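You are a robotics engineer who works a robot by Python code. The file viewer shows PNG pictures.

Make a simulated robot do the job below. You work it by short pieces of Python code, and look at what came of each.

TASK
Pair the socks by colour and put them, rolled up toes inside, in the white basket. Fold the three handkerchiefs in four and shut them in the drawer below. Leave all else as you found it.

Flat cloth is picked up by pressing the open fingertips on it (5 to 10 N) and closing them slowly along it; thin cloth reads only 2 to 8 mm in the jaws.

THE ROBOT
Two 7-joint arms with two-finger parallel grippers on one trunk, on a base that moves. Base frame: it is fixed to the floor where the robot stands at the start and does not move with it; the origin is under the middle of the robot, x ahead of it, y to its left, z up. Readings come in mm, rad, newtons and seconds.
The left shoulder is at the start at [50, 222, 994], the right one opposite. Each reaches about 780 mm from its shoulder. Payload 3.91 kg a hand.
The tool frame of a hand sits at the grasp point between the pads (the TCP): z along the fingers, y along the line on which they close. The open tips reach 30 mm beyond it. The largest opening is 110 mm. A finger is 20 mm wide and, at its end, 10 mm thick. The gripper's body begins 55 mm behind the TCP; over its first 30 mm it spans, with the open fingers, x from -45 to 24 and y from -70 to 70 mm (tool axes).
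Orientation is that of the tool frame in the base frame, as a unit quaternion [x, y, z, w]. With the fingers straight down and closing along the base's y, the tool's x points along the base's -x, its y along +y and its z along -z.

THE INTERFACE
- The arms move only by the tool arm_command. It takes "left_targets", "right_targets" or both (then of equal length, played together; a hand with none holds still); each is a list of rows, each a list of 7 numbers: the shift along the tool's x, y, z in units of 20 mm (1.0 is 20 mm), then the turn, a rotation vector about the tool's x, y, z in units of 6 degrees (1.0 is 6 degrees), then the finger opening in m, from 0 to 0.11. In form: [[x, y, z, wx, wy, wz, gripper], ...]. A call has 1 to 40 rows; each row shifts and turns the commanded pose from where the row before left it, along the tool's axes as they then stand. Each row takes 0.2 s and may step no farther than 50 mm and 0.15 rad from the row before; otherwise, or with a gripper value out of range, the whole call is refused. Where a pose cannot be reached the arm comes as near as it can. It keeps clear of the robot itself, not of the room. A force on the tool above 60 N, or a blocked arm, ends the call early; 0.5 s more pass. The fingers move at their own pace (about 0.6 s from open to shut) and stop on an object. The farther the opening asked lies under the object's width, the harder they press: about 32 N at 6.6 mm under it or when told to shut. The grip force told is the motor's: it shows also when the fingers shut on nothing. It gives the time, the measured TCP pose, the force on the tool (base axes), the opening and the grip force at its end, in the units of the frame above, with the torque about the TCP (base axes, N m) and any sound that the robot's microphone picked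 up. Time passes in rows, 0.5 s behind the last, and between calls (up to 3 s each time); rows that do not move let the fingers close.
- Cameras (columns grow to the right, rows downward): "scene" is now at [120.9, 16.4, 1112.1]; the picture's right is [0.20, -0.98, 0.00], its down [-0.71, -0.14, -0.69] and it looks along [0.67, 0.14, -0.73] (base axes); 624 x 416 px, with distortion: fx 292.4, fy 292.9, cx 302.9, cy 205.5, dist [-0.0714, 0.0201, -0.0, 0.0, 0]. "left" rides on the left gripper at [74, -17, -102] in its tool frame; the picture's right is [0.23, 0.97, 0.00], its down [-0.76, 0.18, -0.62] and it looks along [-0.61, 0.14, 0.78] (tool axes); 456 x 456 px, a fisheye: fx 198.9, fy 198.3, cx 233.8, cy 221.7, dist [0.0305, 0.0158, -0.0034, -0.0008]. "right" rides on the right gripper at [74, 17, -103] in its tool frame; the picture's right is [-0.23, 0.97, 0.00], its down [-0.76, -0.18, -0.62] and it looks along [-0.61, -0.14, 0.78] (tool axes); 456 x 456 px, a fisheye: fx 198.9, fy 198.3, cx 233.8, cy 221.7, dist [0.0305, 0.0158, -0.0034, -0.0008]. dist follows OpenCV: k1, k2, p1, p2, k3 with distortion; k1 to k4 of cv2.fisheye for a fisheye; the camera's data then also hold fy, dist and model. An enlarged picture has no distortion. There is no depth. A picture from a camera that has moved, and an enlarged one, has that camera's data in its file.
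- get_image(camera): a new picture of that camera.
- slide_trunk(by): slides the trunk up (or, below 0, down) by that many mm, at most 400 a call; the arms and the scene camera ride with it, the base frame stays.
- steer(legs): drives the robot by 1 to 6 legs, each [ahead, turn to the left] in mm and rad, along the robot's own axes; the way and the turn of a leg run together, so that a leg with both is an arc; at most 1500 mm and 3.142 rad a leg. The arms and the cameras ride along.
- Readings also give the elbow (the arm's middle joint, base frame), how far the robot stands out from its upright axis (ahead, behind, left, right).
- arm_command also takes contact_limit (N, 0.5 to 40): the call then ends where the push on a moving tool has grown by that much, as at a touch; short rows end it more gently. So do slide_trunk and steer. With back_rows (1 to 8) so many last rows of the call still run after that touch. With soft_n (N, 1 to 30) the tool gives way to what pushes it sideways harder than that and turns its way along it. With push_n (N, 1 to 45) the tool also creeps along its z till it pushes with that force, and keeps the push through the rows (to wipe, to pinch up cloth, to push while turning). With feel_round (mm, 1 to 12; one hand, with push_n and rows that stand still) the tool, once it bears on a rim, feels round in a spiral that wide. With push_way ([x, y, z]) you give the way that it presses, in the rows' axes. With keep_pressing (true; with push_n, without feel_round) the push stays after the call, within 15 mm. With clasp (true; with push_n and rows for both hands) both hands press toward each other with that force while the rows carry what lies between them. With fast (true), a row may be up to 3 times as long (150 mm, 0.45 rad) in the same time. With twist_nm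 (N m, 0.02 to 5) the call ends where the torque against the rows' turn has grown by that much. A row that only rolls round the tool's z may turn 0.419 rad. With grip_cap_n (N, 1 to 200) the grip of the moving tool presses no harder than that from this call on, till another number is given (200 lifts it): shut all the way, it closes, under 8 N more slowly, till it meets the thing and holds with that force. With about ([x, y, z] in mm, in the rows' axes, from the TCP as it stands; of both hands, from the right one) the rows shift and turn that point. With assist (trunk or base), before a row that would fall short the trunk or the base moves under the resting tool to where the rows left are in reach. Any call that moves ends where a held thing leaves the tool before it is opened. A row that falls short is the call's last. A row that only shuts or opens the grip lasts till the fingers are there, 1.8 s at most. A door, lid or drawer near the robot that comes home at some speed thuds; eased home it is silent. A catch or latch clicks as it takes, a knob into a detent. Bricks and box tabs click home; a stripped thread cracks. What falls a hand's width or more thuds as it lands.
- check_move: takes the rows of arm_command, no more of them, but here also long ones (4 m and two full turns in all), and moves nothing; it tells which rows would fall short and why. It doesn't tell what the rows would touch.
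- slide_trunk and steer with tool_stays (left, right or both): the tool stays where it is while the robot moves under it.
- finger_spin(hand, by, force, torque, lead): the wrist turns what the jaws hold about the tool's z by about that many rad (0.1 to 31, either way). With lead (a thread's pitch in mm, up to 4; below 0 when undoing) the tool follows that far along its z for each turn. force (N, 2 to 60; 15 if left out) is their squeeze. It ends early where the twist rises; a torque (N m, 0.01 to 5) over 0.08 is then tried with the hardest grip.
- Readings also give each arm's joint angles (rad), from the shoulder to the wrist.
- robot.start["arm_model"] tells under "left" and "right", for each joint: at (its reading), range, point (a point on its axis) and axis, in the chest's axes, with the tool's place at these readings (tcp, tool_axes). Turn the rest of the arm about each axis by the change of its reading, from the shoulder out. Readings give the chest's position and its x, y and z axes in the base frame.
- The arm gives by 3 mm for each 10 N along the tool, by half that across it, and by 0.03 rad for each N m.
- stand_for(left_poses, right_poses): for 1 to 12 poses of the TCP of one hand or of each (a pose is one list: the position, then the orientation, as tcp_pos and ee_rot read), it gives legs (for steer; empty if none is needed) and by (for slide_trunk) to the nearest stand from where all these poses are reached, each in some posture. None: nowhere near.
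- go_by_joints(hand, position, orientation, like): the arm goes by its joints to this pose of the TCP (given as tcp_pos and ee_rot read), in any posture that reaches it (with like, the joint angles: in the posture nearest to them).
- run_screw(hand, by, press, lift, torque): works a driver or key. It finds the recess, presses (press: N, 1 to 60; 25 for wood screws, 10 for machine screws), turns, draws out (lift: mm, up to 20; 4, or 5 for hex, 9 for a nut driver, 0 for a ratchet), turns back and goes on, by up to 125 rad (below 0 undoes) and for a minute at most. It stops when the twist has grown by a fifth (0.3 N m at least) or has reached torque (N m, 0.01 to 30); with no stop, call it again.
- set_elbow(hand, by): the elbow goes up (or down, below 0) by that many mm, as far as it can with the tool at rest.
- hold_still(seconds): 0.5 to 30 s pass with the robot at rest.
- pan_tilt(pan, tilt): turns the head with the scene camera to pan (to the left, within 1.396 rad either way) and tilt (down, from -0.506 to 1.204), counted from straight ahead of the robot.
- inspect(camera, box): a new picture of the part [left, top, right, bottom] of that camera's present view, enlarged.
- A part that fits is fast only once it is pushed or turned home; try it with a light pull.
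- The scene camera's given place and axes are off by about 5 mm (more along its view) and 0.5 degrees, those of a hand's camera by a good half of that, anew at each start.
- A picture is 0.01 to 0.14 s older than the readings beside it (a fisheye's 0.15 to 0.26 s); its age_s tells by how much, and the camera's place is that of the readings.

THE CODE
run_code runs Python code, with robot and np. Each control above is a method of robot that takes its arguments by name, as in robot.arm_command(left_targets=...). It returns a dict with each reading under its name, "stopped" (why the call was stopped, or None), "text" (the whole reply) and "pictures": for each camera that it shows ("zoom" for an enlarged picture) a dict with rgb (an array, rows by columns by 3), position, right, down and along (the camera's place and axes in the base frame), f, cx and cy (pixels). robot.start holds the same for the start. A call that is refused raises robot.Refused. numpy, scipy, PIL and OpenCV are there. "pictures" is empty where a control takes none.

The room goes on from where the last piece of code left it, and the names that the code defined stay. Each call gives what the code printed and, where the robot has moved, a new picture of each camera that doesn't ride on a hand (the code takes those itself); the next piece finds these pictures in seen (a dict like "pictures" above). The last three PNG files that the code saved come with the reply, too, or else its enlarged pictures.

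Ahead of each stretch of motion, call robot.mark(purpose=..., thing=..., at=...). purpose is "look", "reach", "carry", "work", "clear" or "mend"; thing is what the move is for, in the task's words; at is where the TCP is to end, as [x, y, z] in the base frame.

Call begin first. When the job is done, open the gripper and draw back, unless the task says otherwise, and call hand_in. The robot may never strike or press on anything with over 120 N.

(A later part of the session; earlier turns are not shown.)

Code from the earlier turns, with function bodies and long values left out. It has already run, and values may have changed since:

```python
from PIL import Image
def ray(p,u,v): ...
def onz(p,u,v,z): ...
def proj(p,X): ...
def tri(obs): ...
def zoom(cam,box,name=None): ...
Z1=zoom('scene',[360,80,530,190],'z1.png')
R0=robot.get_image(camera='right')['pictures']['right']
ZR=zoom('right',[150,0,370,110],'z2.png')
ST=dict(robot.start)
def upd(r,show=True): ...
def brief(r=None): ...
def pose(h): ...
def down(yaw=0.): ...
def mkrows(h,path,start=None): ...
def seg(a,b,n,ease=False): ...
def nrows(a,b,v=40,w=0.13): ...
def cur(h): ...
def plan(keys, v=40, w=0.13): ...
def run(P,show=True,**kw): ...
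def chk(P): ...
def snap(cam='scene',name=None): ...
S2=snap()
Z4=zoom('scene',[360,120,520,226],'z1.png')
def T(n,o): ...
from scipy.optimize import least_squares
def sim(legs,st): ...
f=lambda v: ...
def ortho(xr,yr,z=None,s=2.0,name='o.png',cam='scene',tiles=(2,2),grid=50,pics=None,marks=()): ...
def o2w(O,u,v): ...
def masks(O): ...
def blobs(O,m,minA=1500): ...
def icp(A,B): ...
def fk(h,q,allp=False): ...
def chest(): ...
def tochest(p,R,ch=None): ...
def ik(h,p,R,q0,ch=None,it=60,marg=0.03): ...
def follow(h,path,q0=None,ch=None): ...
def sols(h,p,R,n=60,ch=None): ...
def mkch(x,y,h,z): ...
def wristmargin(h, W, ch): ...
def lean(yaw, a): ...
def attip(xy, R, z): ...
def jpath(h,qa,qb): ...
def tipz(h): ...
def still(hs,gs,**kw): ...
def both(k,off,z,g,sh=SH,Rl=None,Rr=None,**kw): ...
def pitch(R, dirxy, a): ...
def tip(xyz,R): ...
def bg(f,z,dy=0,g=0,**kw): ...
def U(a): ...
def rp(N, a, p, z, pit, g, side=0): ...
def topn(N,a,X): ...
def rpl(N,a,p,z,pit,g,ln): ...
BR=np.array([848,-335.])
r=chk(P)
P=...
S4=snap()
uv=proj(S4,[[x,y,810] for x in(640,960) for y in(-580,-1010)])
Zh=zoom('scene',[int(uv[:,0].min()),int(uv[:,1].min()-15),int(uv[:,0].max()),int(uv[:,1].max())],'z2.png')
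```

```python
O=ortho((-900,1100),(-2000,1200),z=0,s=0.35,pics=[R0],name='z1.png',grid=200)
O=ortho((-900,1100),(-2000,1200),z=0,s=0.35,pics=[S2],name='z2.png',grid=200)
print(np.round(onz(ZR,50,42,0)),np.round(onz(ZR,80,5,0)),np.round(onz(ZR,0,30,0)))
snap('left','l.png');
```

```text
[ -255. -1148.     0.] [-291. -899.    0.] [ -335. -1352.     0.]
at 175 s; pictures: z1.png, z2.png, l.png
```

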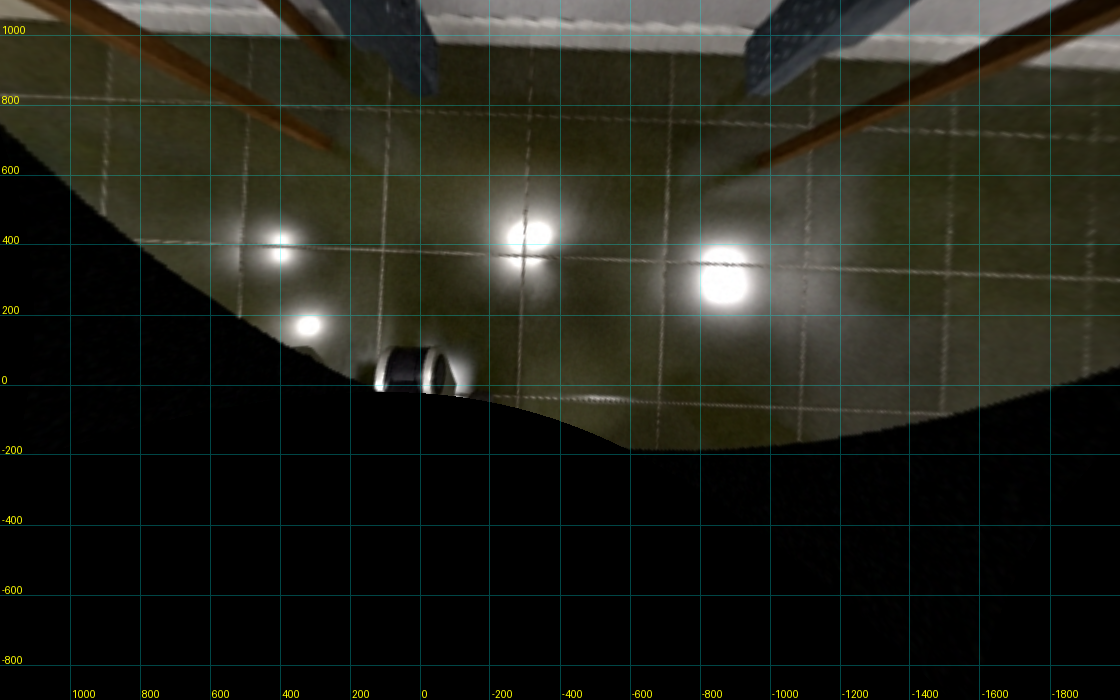

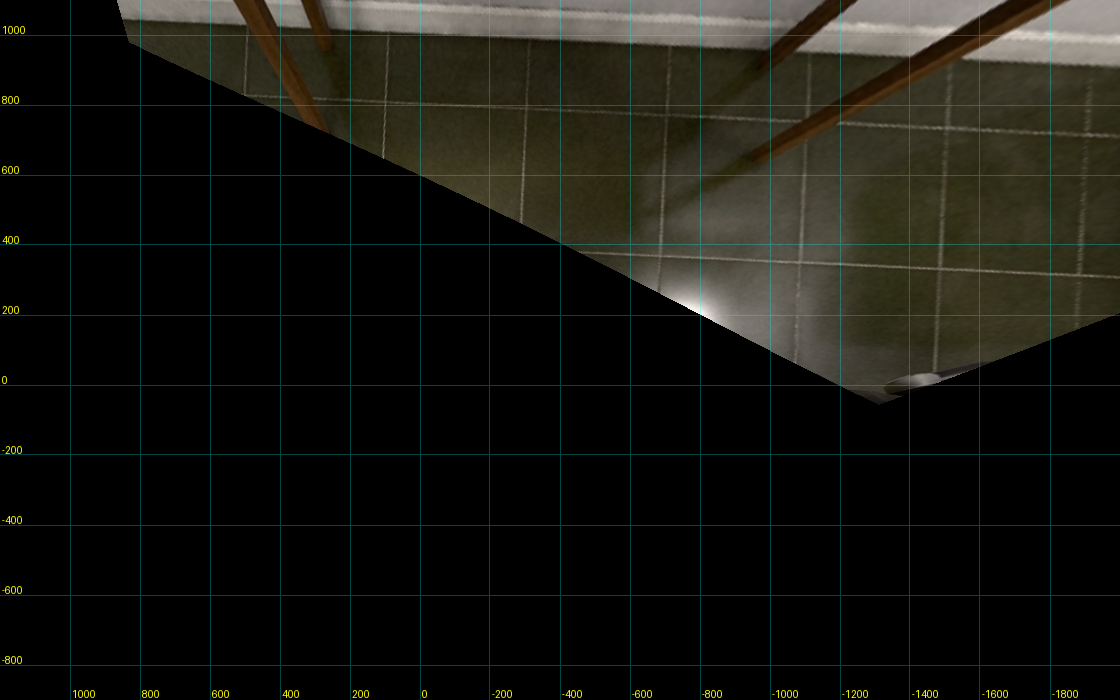

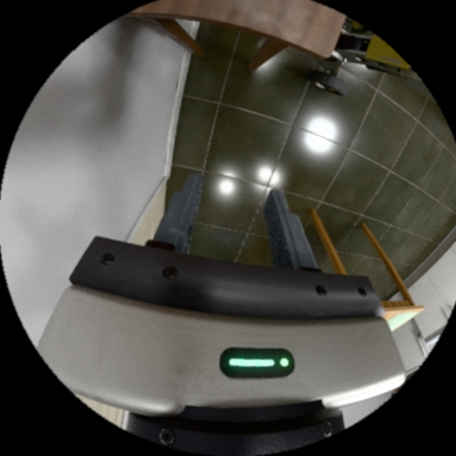

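```python
zoom('scene',[500,200,624,416],'z1.png')
Rn=snap('right','r.png')
Image.fromarray(ZR['rgb']).resize((912,912)).save('z2.png')
print([np.round(onz(S4,*uv,0)) for uv in[(618,350),(622,300),(560,215),(600,225)]])
```

```text
[array([ -457., -1325.,     0.]), array([ -559., -1698.,     0.]), array([ -365., -2482.,     0.]), array([ -616., -2485.,     0.])]
at 175 s; pictures: z1.png, r.png, z2.png
```

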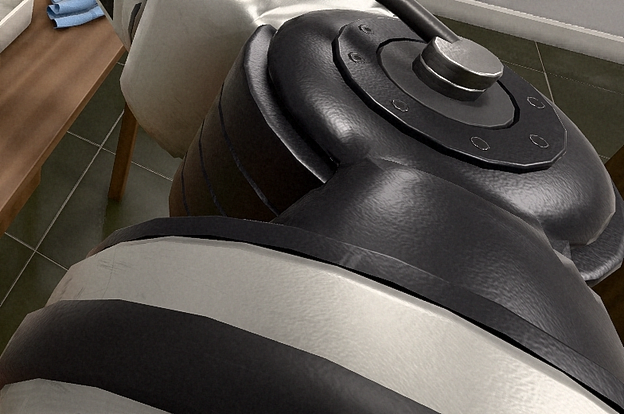

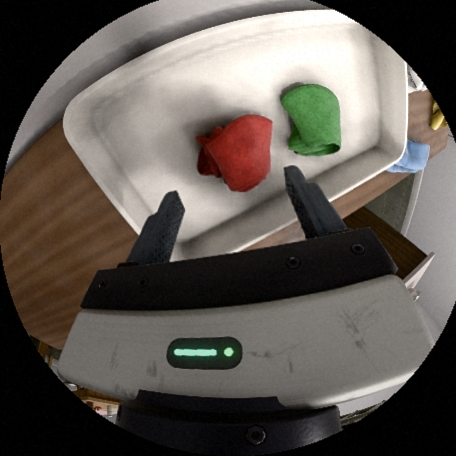

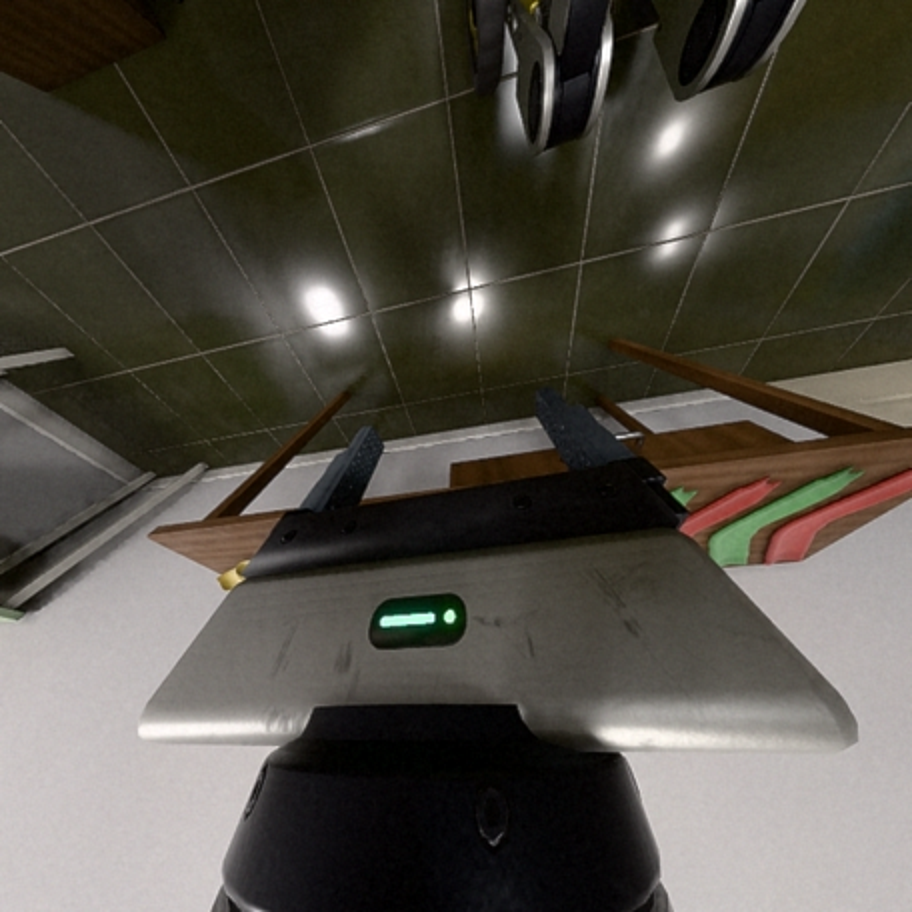

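```python
robot.mark(purpose='reach',thing='handkerchiefs',at=[680,-1130,990])
P=plan([dict(right=(np.array([735,-290,990.]),down(60),50))],w=0.145)
r=chk(P);run(P,show=False);print(ST['stands out'])
st=ST['robot x, y, heading'];goal=np.array([322,-790,-0.048])
def mk(v): return [[-205.,-0.35],[0.,float(v[0])],[float(v[1]),0.],[235.,float(v[2])]]
v=least_squares(lambda v:(sim(mk(v),st)-goal)*[1,1,500],[-1.18,740,1.52]).x;legs=mk(v);print(legs,[sim(legs[:i+1],st).round(2) for i in range(4)])
upd(robot.steer(legs=legs))
robot.mark(purpose='look',thing='handkerchiefs',at=ST['right_tcp_pos'])
upd(robot.pan_tilt(pan=0.0,tilt=0.95),show=False)
S5=snap()
```

```text
CHECK 14 every row is in reach
[440.0, 290.0, 580.0, 570.0]
[[-205.0, -0.35], [0.0, -1.179424141487595], [740.7986675659209, 0.0], [235.0, 1.520424141487595]] [array([173.1 , 104.81,  -0.39]), array([173.1 , 104.81,  -1.57]), array([ 174.85, -635.98,   -1.57]), array([ 3.22e+02, -7.90e+02, -5.00e-02])]
t 189.8 stop None base [308.0, -789.1, -0.07] chest z 1122.3
  left [687.4, -388.9, 988.8] [-0.697, 0.718, 0.0, -0.001] F [-1.3, -1.6, -1.0] open 48.3 grip 0.0 q [2.096, 1.518, -1.923, 1.922, -1.484, 1.723, -1.126]
  right [661.5, -1148.7, 989.5] [-0.489, 0.872, 0.002, 0.001] F [0.7, 0.9, 0.1] open 49.8 grip 0.1 q [1.869, 1.299, -1.716, 1.99, 1.707, -1.667, -0.398]
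  > cut short: leg 4
at 192 s; pictures: scene
```

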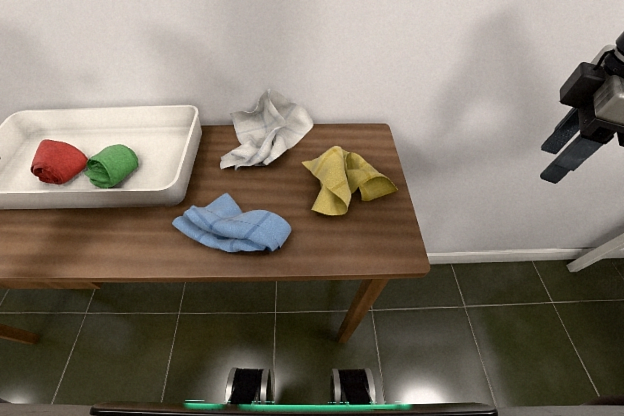

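```python
O=ortho((570,1000),(-1060,-520),z=804,s=2.2,tiles=(2,3),name='z1.png')
ZB=zoom('scene',[165,180,305,265],'z2.png')
ZW=zoom('scene',[210,80,410,225],'z3.png')
print([np.round(onz(S5,*uv,0)) for uv in[(340,343),(347,343)]],[np.round(onz(S5,*uv,80)) for uv in[(230,369),(268,369),(334,369),(370,369)]])
```

```text
[array([ 629., -956.,    0.]), array([ 627., -983.,    0.])] [array([ 555., -548.,   80.]), array([ 547., -682.,   80.]), array([ 532., -913.,   80.]), array([  522., -1039.,    80.])]
at 192 s; pictures: z1.png, z2.png, z3.png
```

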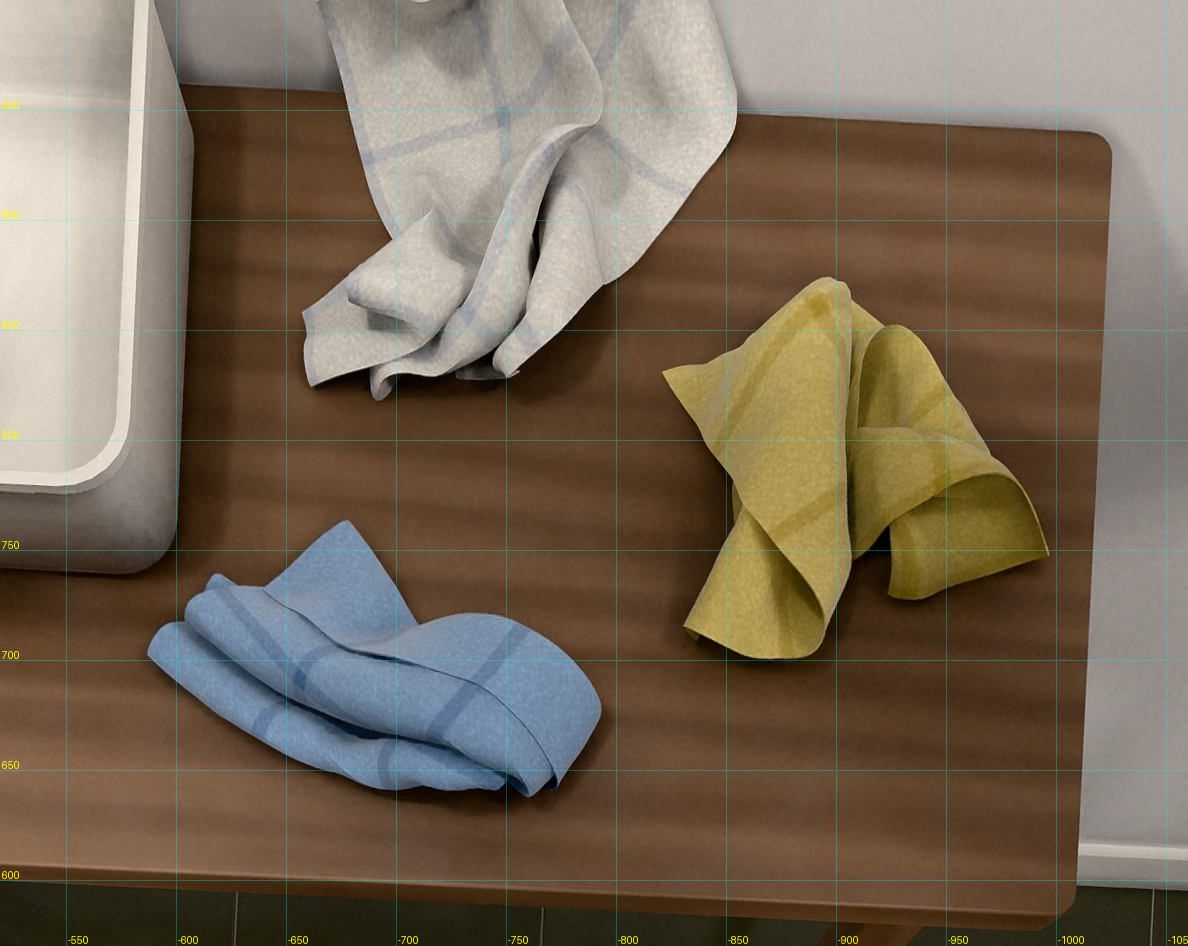

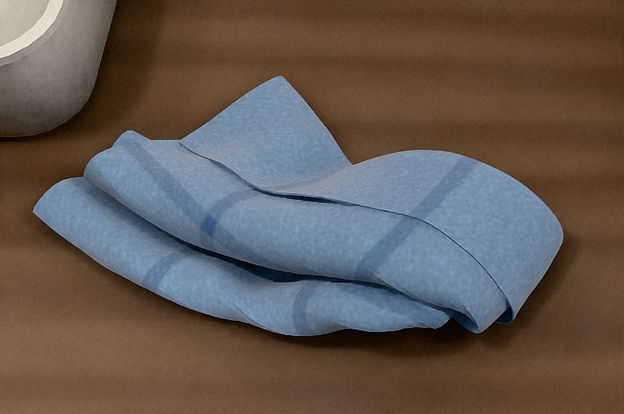

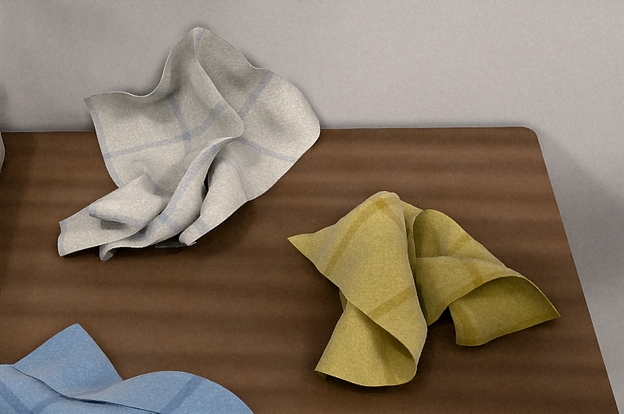

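```python
ZY=zoom('scene',[296,140,404,220],'z1.png')
ZW=zoom('scene',[205,85,325,175],'z2.png')
for n in('z1.png','z2.png'):
    im=Image.open(n);im.resize((im.width*2,im.height*2),Image.LANCZOS).save(n)
Image.fromarray(ZB['rgb']).resize((1248,828),Image.LANCZOS).save('z3.png')
```

```text
at 192 s; pictures: z1.png, z2.png, z3.png
```

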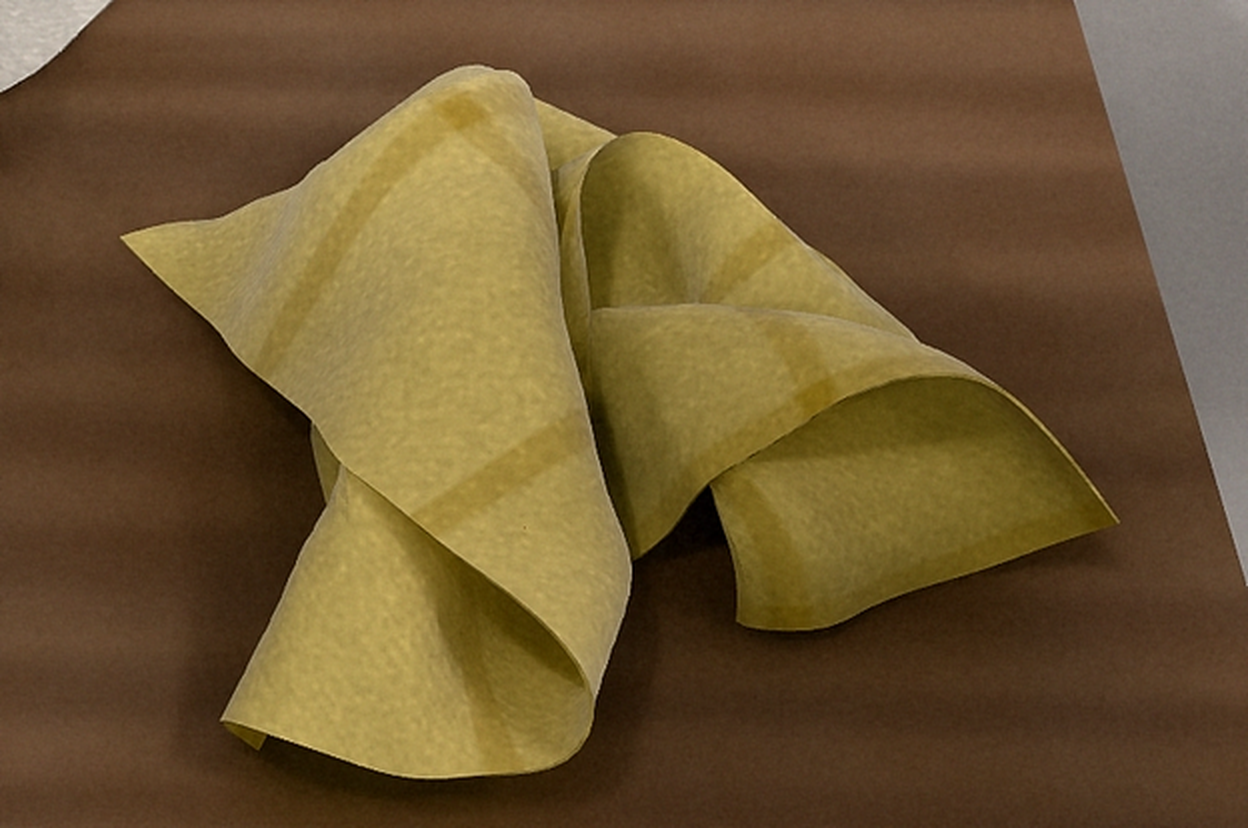

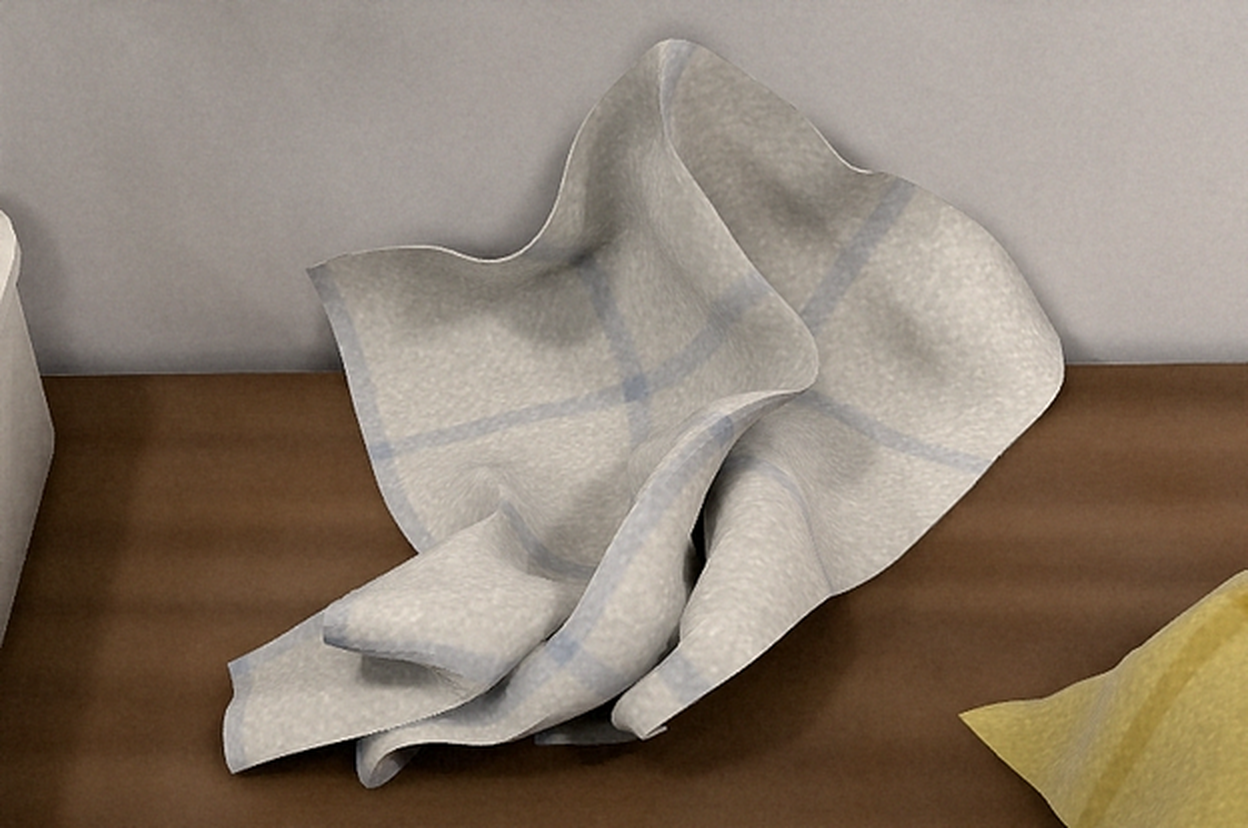

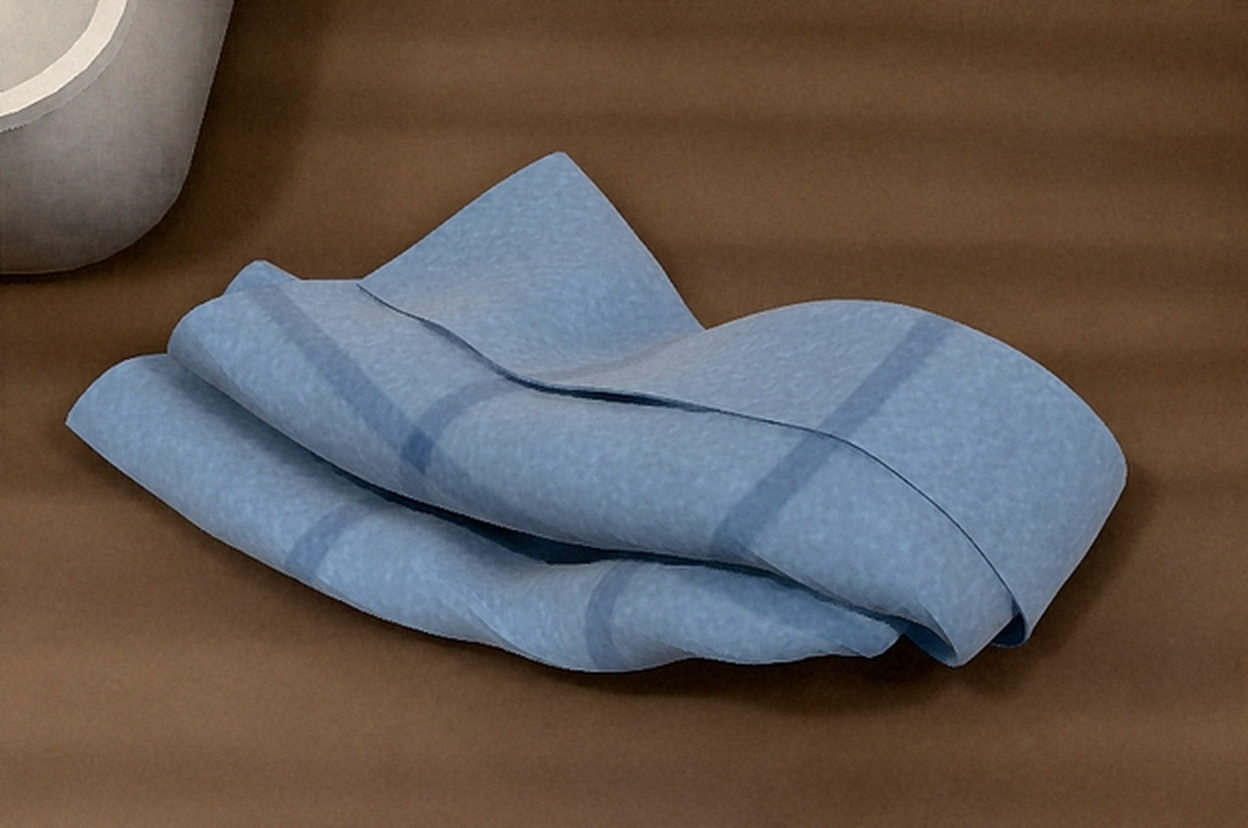

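```python
T('yel A',[(Zh,313,186),(ZY,61,118.5),(Z4,185,133)])
T('yel B',[(ZY,559,261),(Z4,393,123),(Z1,411,143)])
T('white W1',[(Zh,62,196),(ZW,154,135)])
T('white peak',[(Zh,136,77),(ZW,336,20)])
T('blue far',[(Zh,319,285),(ZB,280,76),(Z4,122,188)])
T('blue near',[(Zh,333,378),(ZB,34,211),(Z4,84,245)])
for z in(805,815,825):print(z,np.round(onz(ZB,180,143.5,z)),np.round(onz(ZY,111,360,z)),np.round(onz(ZY,130,375,z)))
ZH=zoom('scene',[0,260,200,330],'z1.png')
```

```text
yel A [ 837. -822.  800.] [array([0.6, 2.6]), array([-0.5, -5. ]), array([ 0.9, -0.4])]
yel B [ 741. -992.  815.] [array([-1. , -3.3]), array([0.8, 1.6]), array([ 0.1, -0.8])]
white W1 [ 973. -671.  825.] [array([0.9, 1.6]), array([-0.1, -3.1])]
white peak [ 967. -766.  887.] [array([0.9, 1.8]), array([-0.1, -3.7])]
blue far [ 762. -679.  808.] [array([-0.2,  2. ]), array([-0.8, -3. ]), array([ 1.5, -0.3])]
blue near [ 704. -589.  805.] [array([4.2, 4. ]), array([ 2. , -5.1]), array([-1.4, -1.7])]
805 [ 730. -641.  805.] [ 714. -831.  805.] [ 708. -837.  805.]
815 [ 723. -645.  815.] [ 707. -830.  815.] [ 701. -836.  815.]
825 [ 716. -648.  825.] [ 701. -829.  825.] [ 694. -835.  825.]
at 192 s; pictures: z1.png
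```

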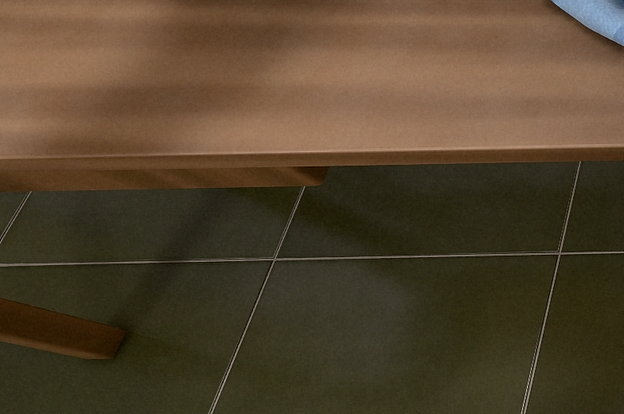

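```python
def vp(xy,z,yaw,g): 
    R=down(yaw);return (tip([xy[0],xy[1],z],R),R,g)
robot.mark(purpose='reach',thing='blue and yellow handkerchiefs',at=[722,-650,840])
P=plan([dict(left=vp([700,-520],925,55,40),right=vp([760,-1000],930,135,45),n=10),dict(left=vp([722,-648],880,15,36),right=vp([832,-835],885,205,45),n=9)])
r=chk(P);assert 'every row' in r['text']
run(P)
LB=snap('left');RB=snap('right')
Zl=zoom('left',[130,60,330,260],'z1.png');Zr=zoom('right',[130,60,330,260],'z2.png')
```

```text
CHECK 19 every row is in reach
t 195.9 stop None base [308.1, -789.2, -0.07] chest z 1122.3
  left [721.5, -648.2, 909.8] [-0.131, 0.991, 0.0, 0.0] F [-1.7, -0.5, -0.5] open 36.3 grip 0.2 q [1.808, 0.768, -1.936, 1.963, -1.487, 1.323, -1.658]
  right [832.7, -835.1, 914.7] [0.976, 0.216, -0.002, -0.001] F [-0.3, 0.8, -0.1] open 43.8 grip 0.0 q [1.581, 0.112, -1.655, 1.079, 1.621, -1.504, -2.683]
  > left joints allow a turn about the tool's z of: [1.222, -4.712]
  > right joints allow a turn about the tool's z of: [5.76, -0.175]
at 196 s; pictures: scene, z1.png, z2.png
```

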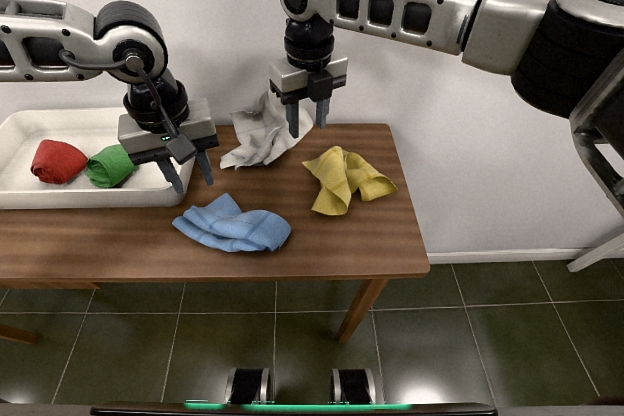

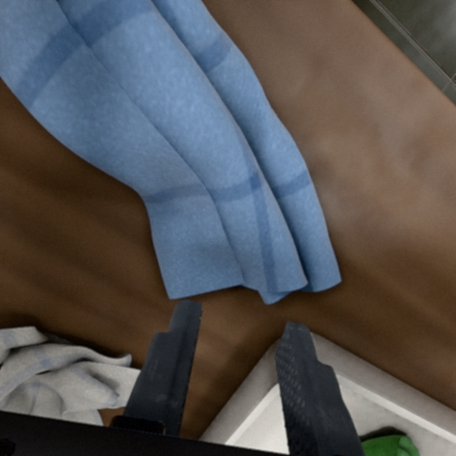

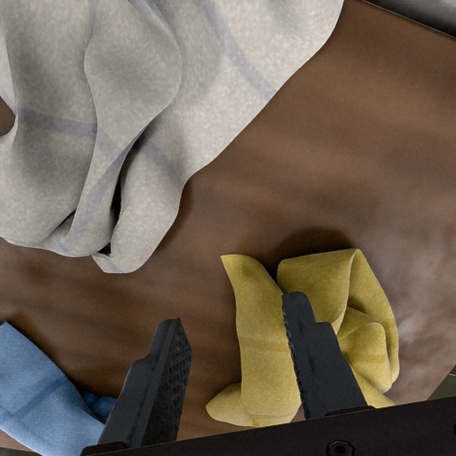

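```python
T('yel A',[(Zr,221,256),(ZY,61,118.5)])
T('yel A 3',[(Zr,221,256),(ZY,61,118.5),(Zh,313,186)])
T('yel C fold',[(Zr,206,408),(ZY,111,360)])
T('blue corner',[(Zl,243,286),(ZB,180,143.5)])
T('blue far',[(Zl,169,299),(ZB,280,76)])
T('blue near',[(Zl,341,282),(ZB,34,211)])
T('blue stripe x hem',[(Zl,70,24),(ZB,415,220)])
T('blue stripe2 x hem',[(Zl,208,192),(ZB,262,191)])
Zl2=zoom('left',[185,140,290,210],'z1.png');Zr2=zoom('right',[205,150,320,255],'z2.png')
```

```text
yel A [ 835. -822.  799.] [array([-1. , -0.2]), array([ 1.6, -0.1])]
yel A 3 [ 836. -822.  801.] [array([-0.9, -0.7]), array([ 1.3, -5. ]), array([1.7, 1.8])]
yel C fold [ 709. -831.  812.] [array([-1.3, -0.2]), array([ 3.3, -0.3])]
blue corner [ 730. -640.  805.] [array([-1. , -0.1]), array([-1.5,  0.5])]
blue far [ 760. -679.  809.] [array([ 0.2, -0.1]), array([ 0.3, -0.3])]
blue near [ 695. -592.  816.] [array([-2.5, -1.6]), array([-5.1, -0.7])]
blue stripe x hem [ 659. -744.  852.] [array([ 3.8, -0.9]), array([ 2.7, -2.8])]
blue stripe2 x hem [ 687. -683.  832.] [array([-0.7,  0.1]), array([-0.8,  0.5])]
at 196 s; pictures: z1.png, z2.png
```

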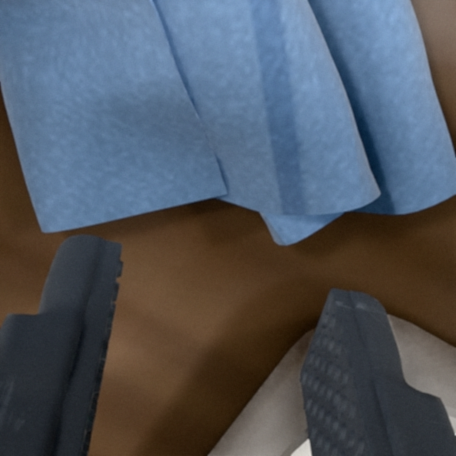

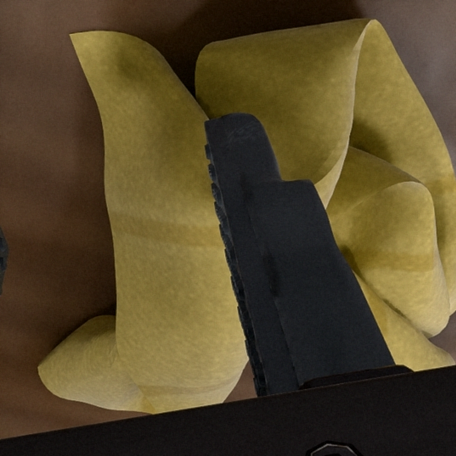

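```python
print(np.round(onz(Zr2,197,55,815)),np.round(onz(Zr2,205,110,815)),np.round(onz(Zr2,130,35,810)),np.round(onz(Zr2,105,200,825)))
A=np.array([835,-822.]);pA=A+16*U(-153)+10*U(-63);pB=np.array([744,-678.]);print(pA)
P=plan([dict(left=vp(pB,845,35,40),right=vp(pA,845,207,30),n=3),dict(left=vp(pB,803,35,40),right=vp(pA,802,207,30),n=3)])
r=chk(P);assert 'every row' in r['text']
run(P,show=False)
zoom('left',[150,110,330,270],'z1.png');zoom('right',[150,110,330,270],'z2.png');brief()
```

```text
[ 842. -858.  815.] [ 827. -865.  815.] [ 842. -839.  810.] [ 797. -841.  825.]
[ 825.28380061 -838.17391324]
CHECK 6 every row is in reach
t 197.5 stop None base [308.1, -789.1, -0.07] chest z 1122.4
  left [744.3, -678.2, 833.3] [-0.3, 0.954, 0.001, -0.001] F [0.0, -0.6, 0.0] open 39.3 grip 0.1 q [1.632, 0.607, -1.981, 1.777, -1.595, 1.196, -1.3]
  right [825.3, -838.8, 832.6] [0.973, 0.233, 0.001, 0.001] F [-0.5, 0.8, 0.5] open 30.8 grip 0.0 q [1.447, 0.115, -1.728, 1.079, 1.538, -1.363, -2.704]
  > left joints allow a turn about the tool's z of: [1.571, -4.189]
  > right joints allow a turn about the tool's z of: [5.585, -0.175]
at 198 s; pictures: scene, z1.png, z2.png
```

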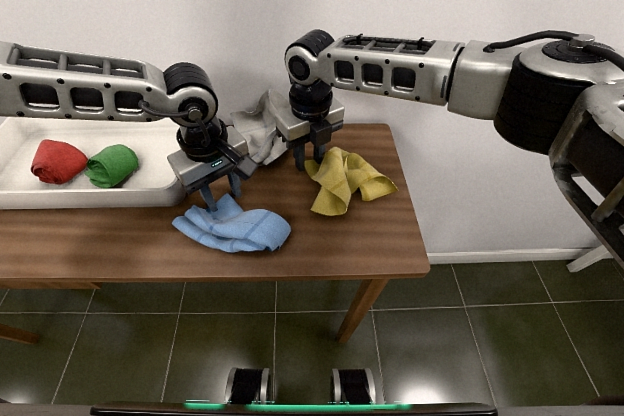

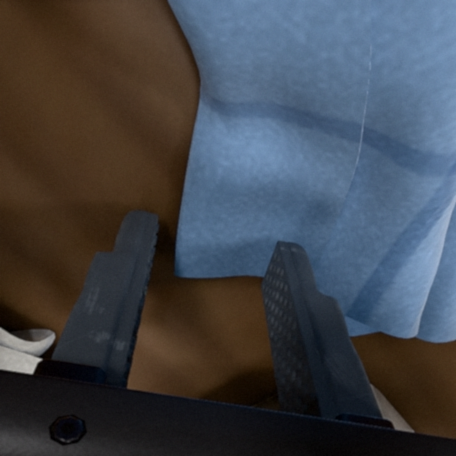

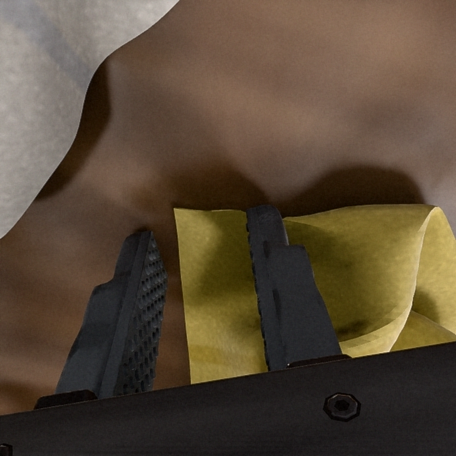

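```python
robot.mark(purpose='work',thing='blue and yellow handkerchiefs',at=ST['right_tcp_pos'])
r=still(['left','right'],[dict(left=l,right=r_) for l,r_ in[(40,30),(40,30),(40,30),(33,25),(26,20),(19,15),(12,10),(6,5),(0,0)]],push_n=6,grip_cap_n=25)
zoom('left',[150,110,330,270],'z1.png');zoom('right',[150,110,330,270],'z2.png');
```

```text
t 201.1 stop None base [308.1, -789.1, -0.07] chest z 1122.4
  left [744.3, -678.2, 831.7] [-0.301, 0.954, 0.0, 0.002] F [0.0, 0.7, 5.5] open 10.2 grip 22.8 q [1.628, 0.607, -1.983, 1.777, -1.606, 1.19, -1.293]
  right [825.4, -838.4, 831.5] [0.973, 0.231, 0.004, 0.004] F [-0.1, -0.1, 5.8] open 0.0 grip 15.1 q [1.443, 0.112, -1.726, 1.075, 1.529, -1.361, -2.698]
  > left joints allow a turn about the tool's z of: [1.571, -4.189]
  > right joints allow a turn about the tool's z of: [5.76, -0.175]
tipz [np.float64(801.7), np.float64(801.4)]
at 201 s; pictures: scene, z1.png, z2.png
```

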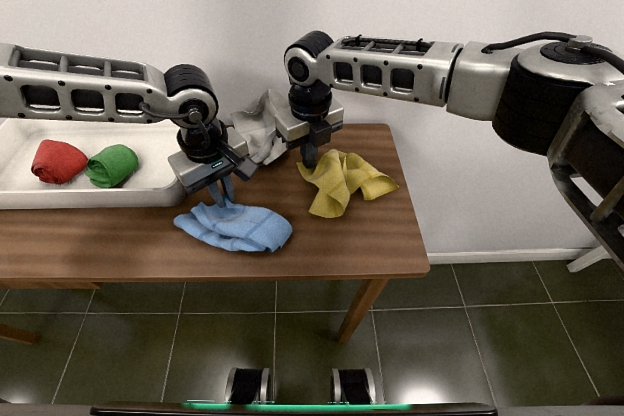

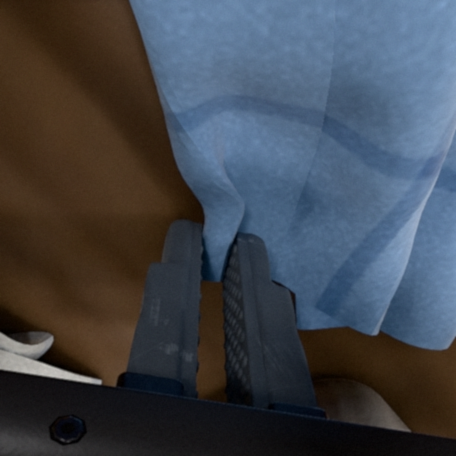

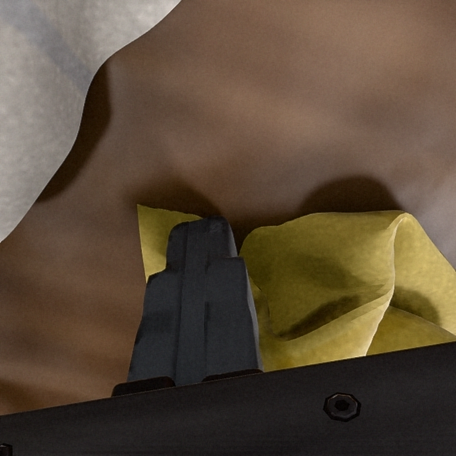

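```python
robot.mark(purpose='carry',thing='blue handkerchief',at=[680,-250,850])
P=plan([dict(left=vp(pB+[-6,0],830,35,0),right=vp(pA,822,203,10),n=1),dict(left=vp([705,-660],930,35,0),right=vp([818,-830],868,170,26),n=5),dict(left=vp([680,-590],1120,35,0),right=vp([812,-828],862,119,28),n=7)])
r=chk(P);assert 'every row' in r['text']
run(P)
RB=snap('right');Zr=zoom('right',[150,80,330,260],'z2.png');ZY=zoom('scene',[280,140,404,222],'z3.png');zoom('scene',[0,20,300,330],'z1.png');
```

```text
CHECK 13 every row is in reach
t 204.3 stop None base [308.1, -789.1, -0.07] chest z 1122.2
  left [681.0, -588.9, 1146.5] [-0.302, 0.953, -0.001, -0.002] F [-0.6, -0.2, -2.0] open 10.1 grip 22.7 q [2.251, 0.925, -1.665, 1.885, -1.028, 1.864, -1.438]
  right [812.5, -828.9, 888.8] [0.862, -0.507, -0.002, -0.001] F [0.4, 1.1, 0.7] open 26.2 grip 0.1 q [1.543, 0.143, -1.679, 1.19, 1.592, -1.452, -1.1]
  > left joints allow a turn about the tool's z of: [1.571, -4.712]
  > right joints allow a turn about the tool's z of: [4.014, -1.745]
at 205 s; pictures: scene, z2.png, z3.png, z1.png
```

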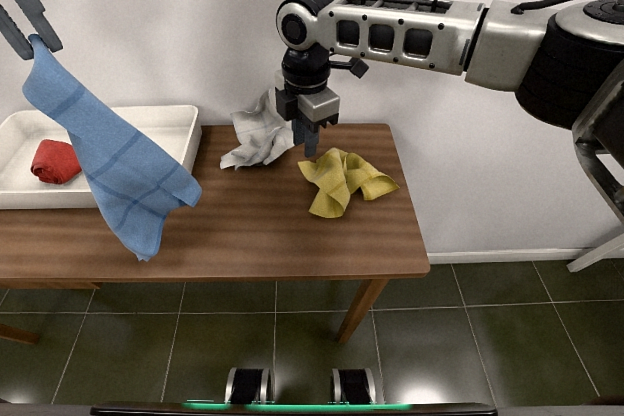

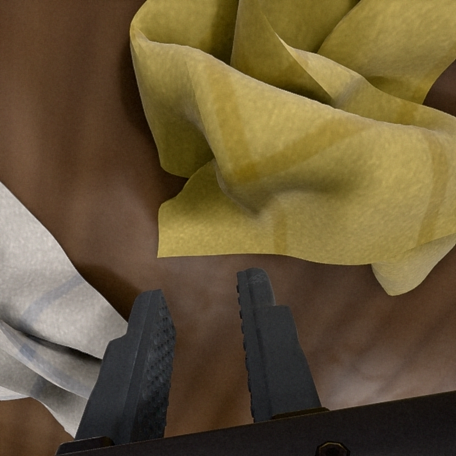

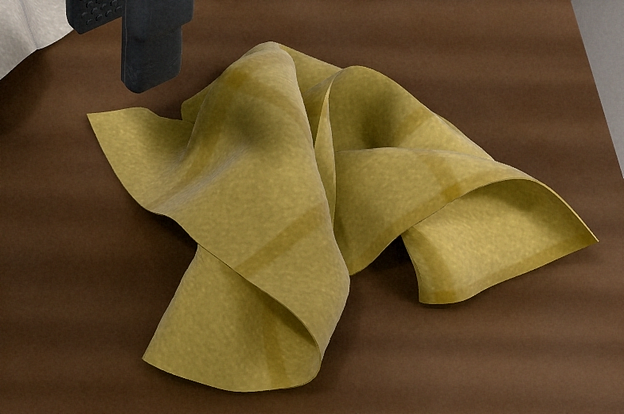

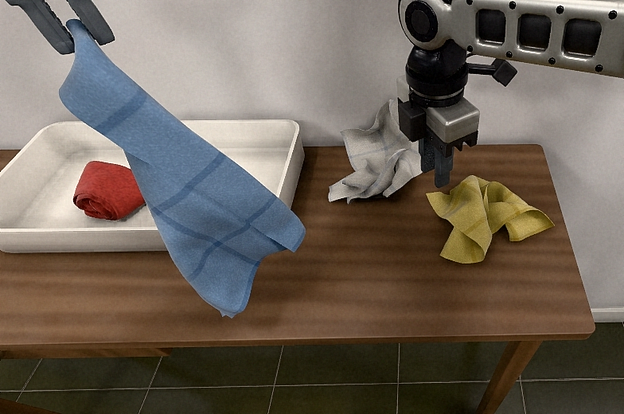

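```python
XA,e=tri([(Zr,158,256),(ZY,87,113)]);print(XA,e)
T('hem1',[(Zr,277,255),(ZY,165,215)])
T('hem2',[(Zr,160,205),(ZY,143,108)])
T('C',[(Zr,392,295),(ZY,143,359)])
A=XA[:2];hd=-153
pA=A+21*U(hd)+11*U(hd+90);print(pA)
P=plan([dict(left=vp([684,-530],1110,40,0),right=vp(pA,850,117,28),n=3),dict(left=vp([684,-400],960,50,0),right=vp(pA,815,117,28),n=6),dict(left=vp([688,-262],822,60,0),right=vp(pA,803,117,28),n=6)])
r=chk(P);assert 'every row' in r['text']
run(P)
zoom('right',[150,110,330,270],'z2.png');snap('left','l.png');
```

```text
[ 836.6662099  -814.4527669   798.63150236] [array([-1.9,  2.4]), array([3.2, 1.9])]
hem1 [ 779. -837.  804.] [array([ 3.1, -3.8]), array([-5.6, -2.3])]
hem2 [ 841. -838.  795.] [array([-2.3,  3.4]), array([4.1, 1.9])]
C [ 712. -828.  802.] [array([-3.6,  4. ]), array([7.1, 2. ])]
[ 822.94896839 -833.78763916]
CHECK 15 every row is in reach
t 210.0 stop None base [308.1, -789.1, -0.07] chest z 1122.2
  left [689.7, -261.7, 851.9] [-0.497, 0.868, 0.0, 0.001] F [-0.8, -0.9, -1.3] open 9.9 grip 21.8 q [1.689, 1.574, -1.955, 1.536, -1.564, 1.307, -2.072]
  right [822.5, -833.1, 833.1] [0.854, -0.52, -0.003, -0.002] F [-0.1, -0.8, 0.2] open 26.2 grip 0.0 q [1.436, 0.108, -1.707, 1.08, 1.529, -1.374, -1.133]
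  > left joints allow a turn about the tool's z of: [0.873, -5.061]
  > right joints allow a turn about the tool's z of: [4.014, -1.745]
at 210 s; pictures: scene, z2.png, l.png
```

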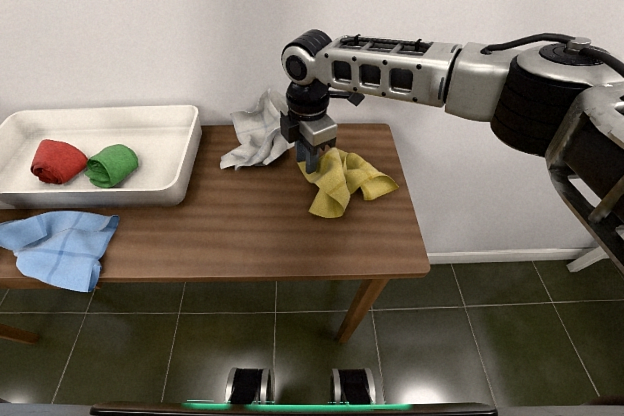

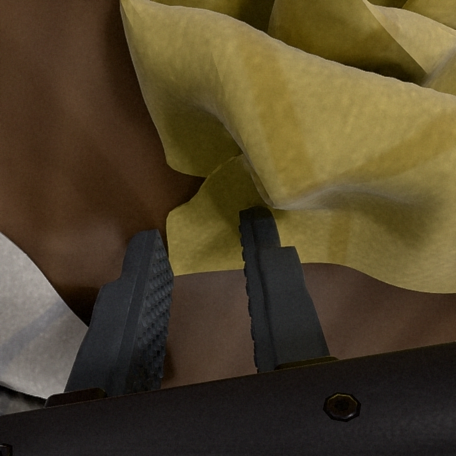

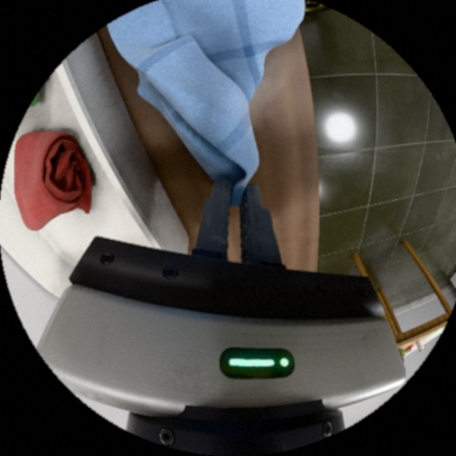

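```python
pA=pA+9*U(hd)+1*U(hd+90)
robot.mark(purpose='reach',thing='yellow handkerchief',at=[*map(float,pA),832])
P=plan([dict(left=vp([688,-258],815,60,30),right=vp(pA-4*U(hd),807,117,28),n=2),dict(left=vp([688,-250],850,60,44),right=vp(pA,803,117,28),n=2)])
run(P,show=False)
r=still(['right'],[28,28,28,23,18,13,8,4,0],push_n=6)
zoom('right',[150,110,330,270],'z2.png');snap('left','l.png');
```

```text
t 214.7 stop None base [308.1, -789.1, -0.07] chest z 1122.2
  left [687.1, -250.4, 880.4] [-0.501, 0.866, 0.001, 0.002] F [-0.6, 0.2, 0.3] open 44.0 grip 0.1 q [1.721, 1.602, -1.885, 1.527, -1.571, 1.405, -2.098]
  right [815.9, -838.7, 831.2] [0.851, -0.525, 0.002, 0.002] F [0.8, 0.8, 5.7] open 0.0 grip 21.0 q [1.435, 0.138, -1.71, 1.134, 1.51, -1.375, -1.094]
  > right joints allow a turn about the tool's z of: [4.014, -1.92]
tipz [np.float64(801.2)]
at 215 s; pictures: scene, z2.png, l.png
```

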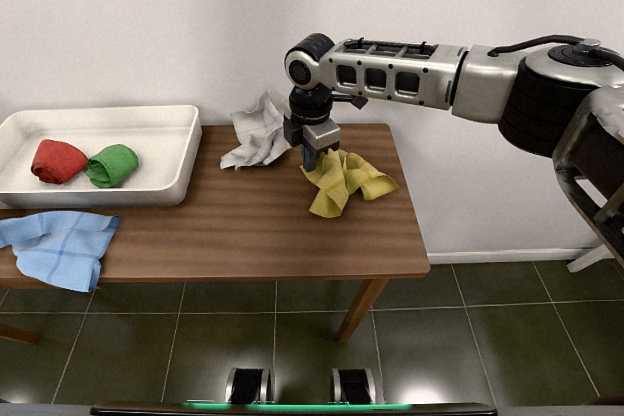

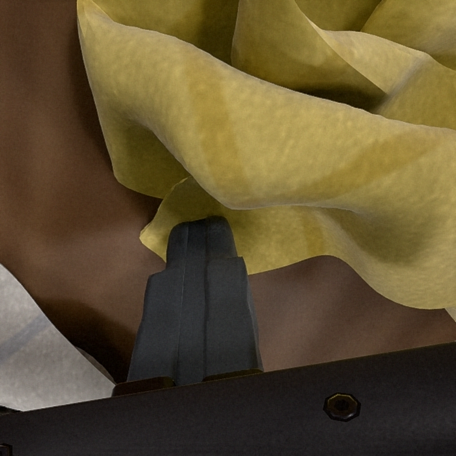

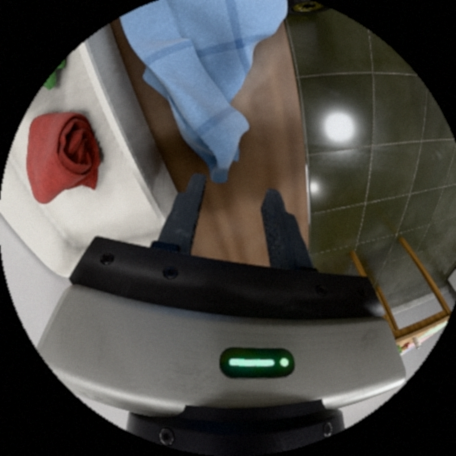

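```python
Zr=zoom('right',[150,110,330,270]);ZY=zoom('scene',[280,140,404,222],'z3.png')
print([np.round(onz(Zr,*uv,802)) for uv in[(140,236),(165,262),(250,273),(325,255),(165,200)]])
O=ortho((690,890),(-1010,-790),z=803,s=4,pics=[snap(),ZY],name='z1.png',grid=20)
```

```text
[array([ 841., -838.,  802.]), array([ 831., -830.,  802.]), array([ 800., -833.,  802.]), array([ 776., -846.,  802.]), array([ 835., -853.,  802.])]
at 215 s; pictures: z3.png, z1.png
```

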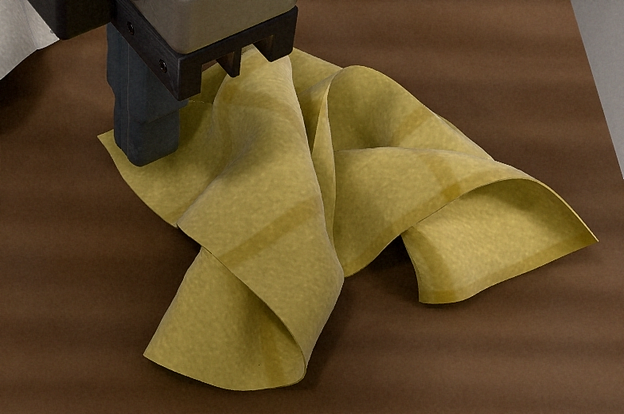

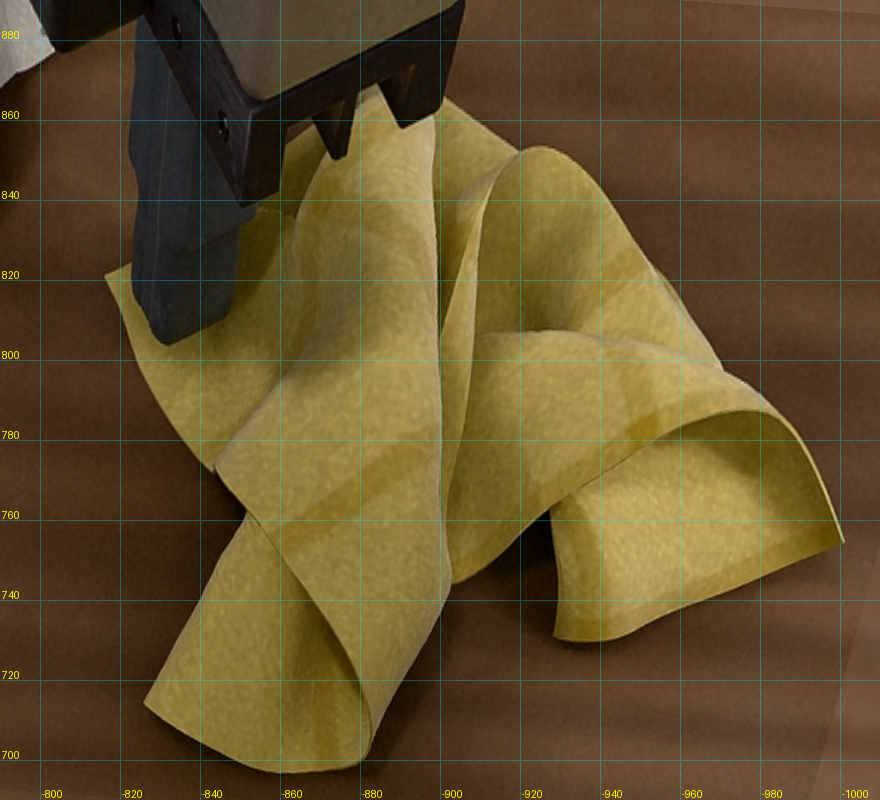

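```python
robot.mark(purpose='mend',thing='yellow handkerchief',at=[790,-795,832])
p0,R0_=pose('right');d=np.r_[55*U(110),0]
P=dict(right=[(p0+d*i/5,R0_,0) for i in range(1,6)])
run(P,push_n=6,show=False)
p1=pose('right')[0]
run(plan([dict(right=vp(p1[:2],812,117,0),n=1),dict(right=vp(p1[:2]+[-10,-8],835,115,58),n=2)]))
Zr=zoom('right',[130,80,350,270],'z2.png');ZY=zoom('scene',[270,140,404,230])
O=ortho((680,880),(-980,-720),z=803,s=4,pics=[snap(),ZY],name='z1.png',grid=20)
```

```text
t 217.2 stop None base [308.1, -789.1, -0.07] chest z 1122.2
  left [687.4, -250.4, 880.4] [-0.501, 0.866, 0.001, 0.002] F [-0.7, 0.2, 0.6] open 44.0 grip 0.0 q [1.721, 1.602, -1.885, 1.527, -1.571, 1.405, -2.098]
  right [786.7, -796.1, 861.7] [0.844, -0.537, 0.001, -0.001] F [-0.3, 0.8, -1.4] open 58.5 grip 0.0 q [1.47, 0.091, -1.663, 1.244, 1.504, -1.44, -0.916]
  > right joints allow a turn about the tool's z of: [3.84, -2.094]
at 217 s; pictures: scene, z2.png, z1.png
```

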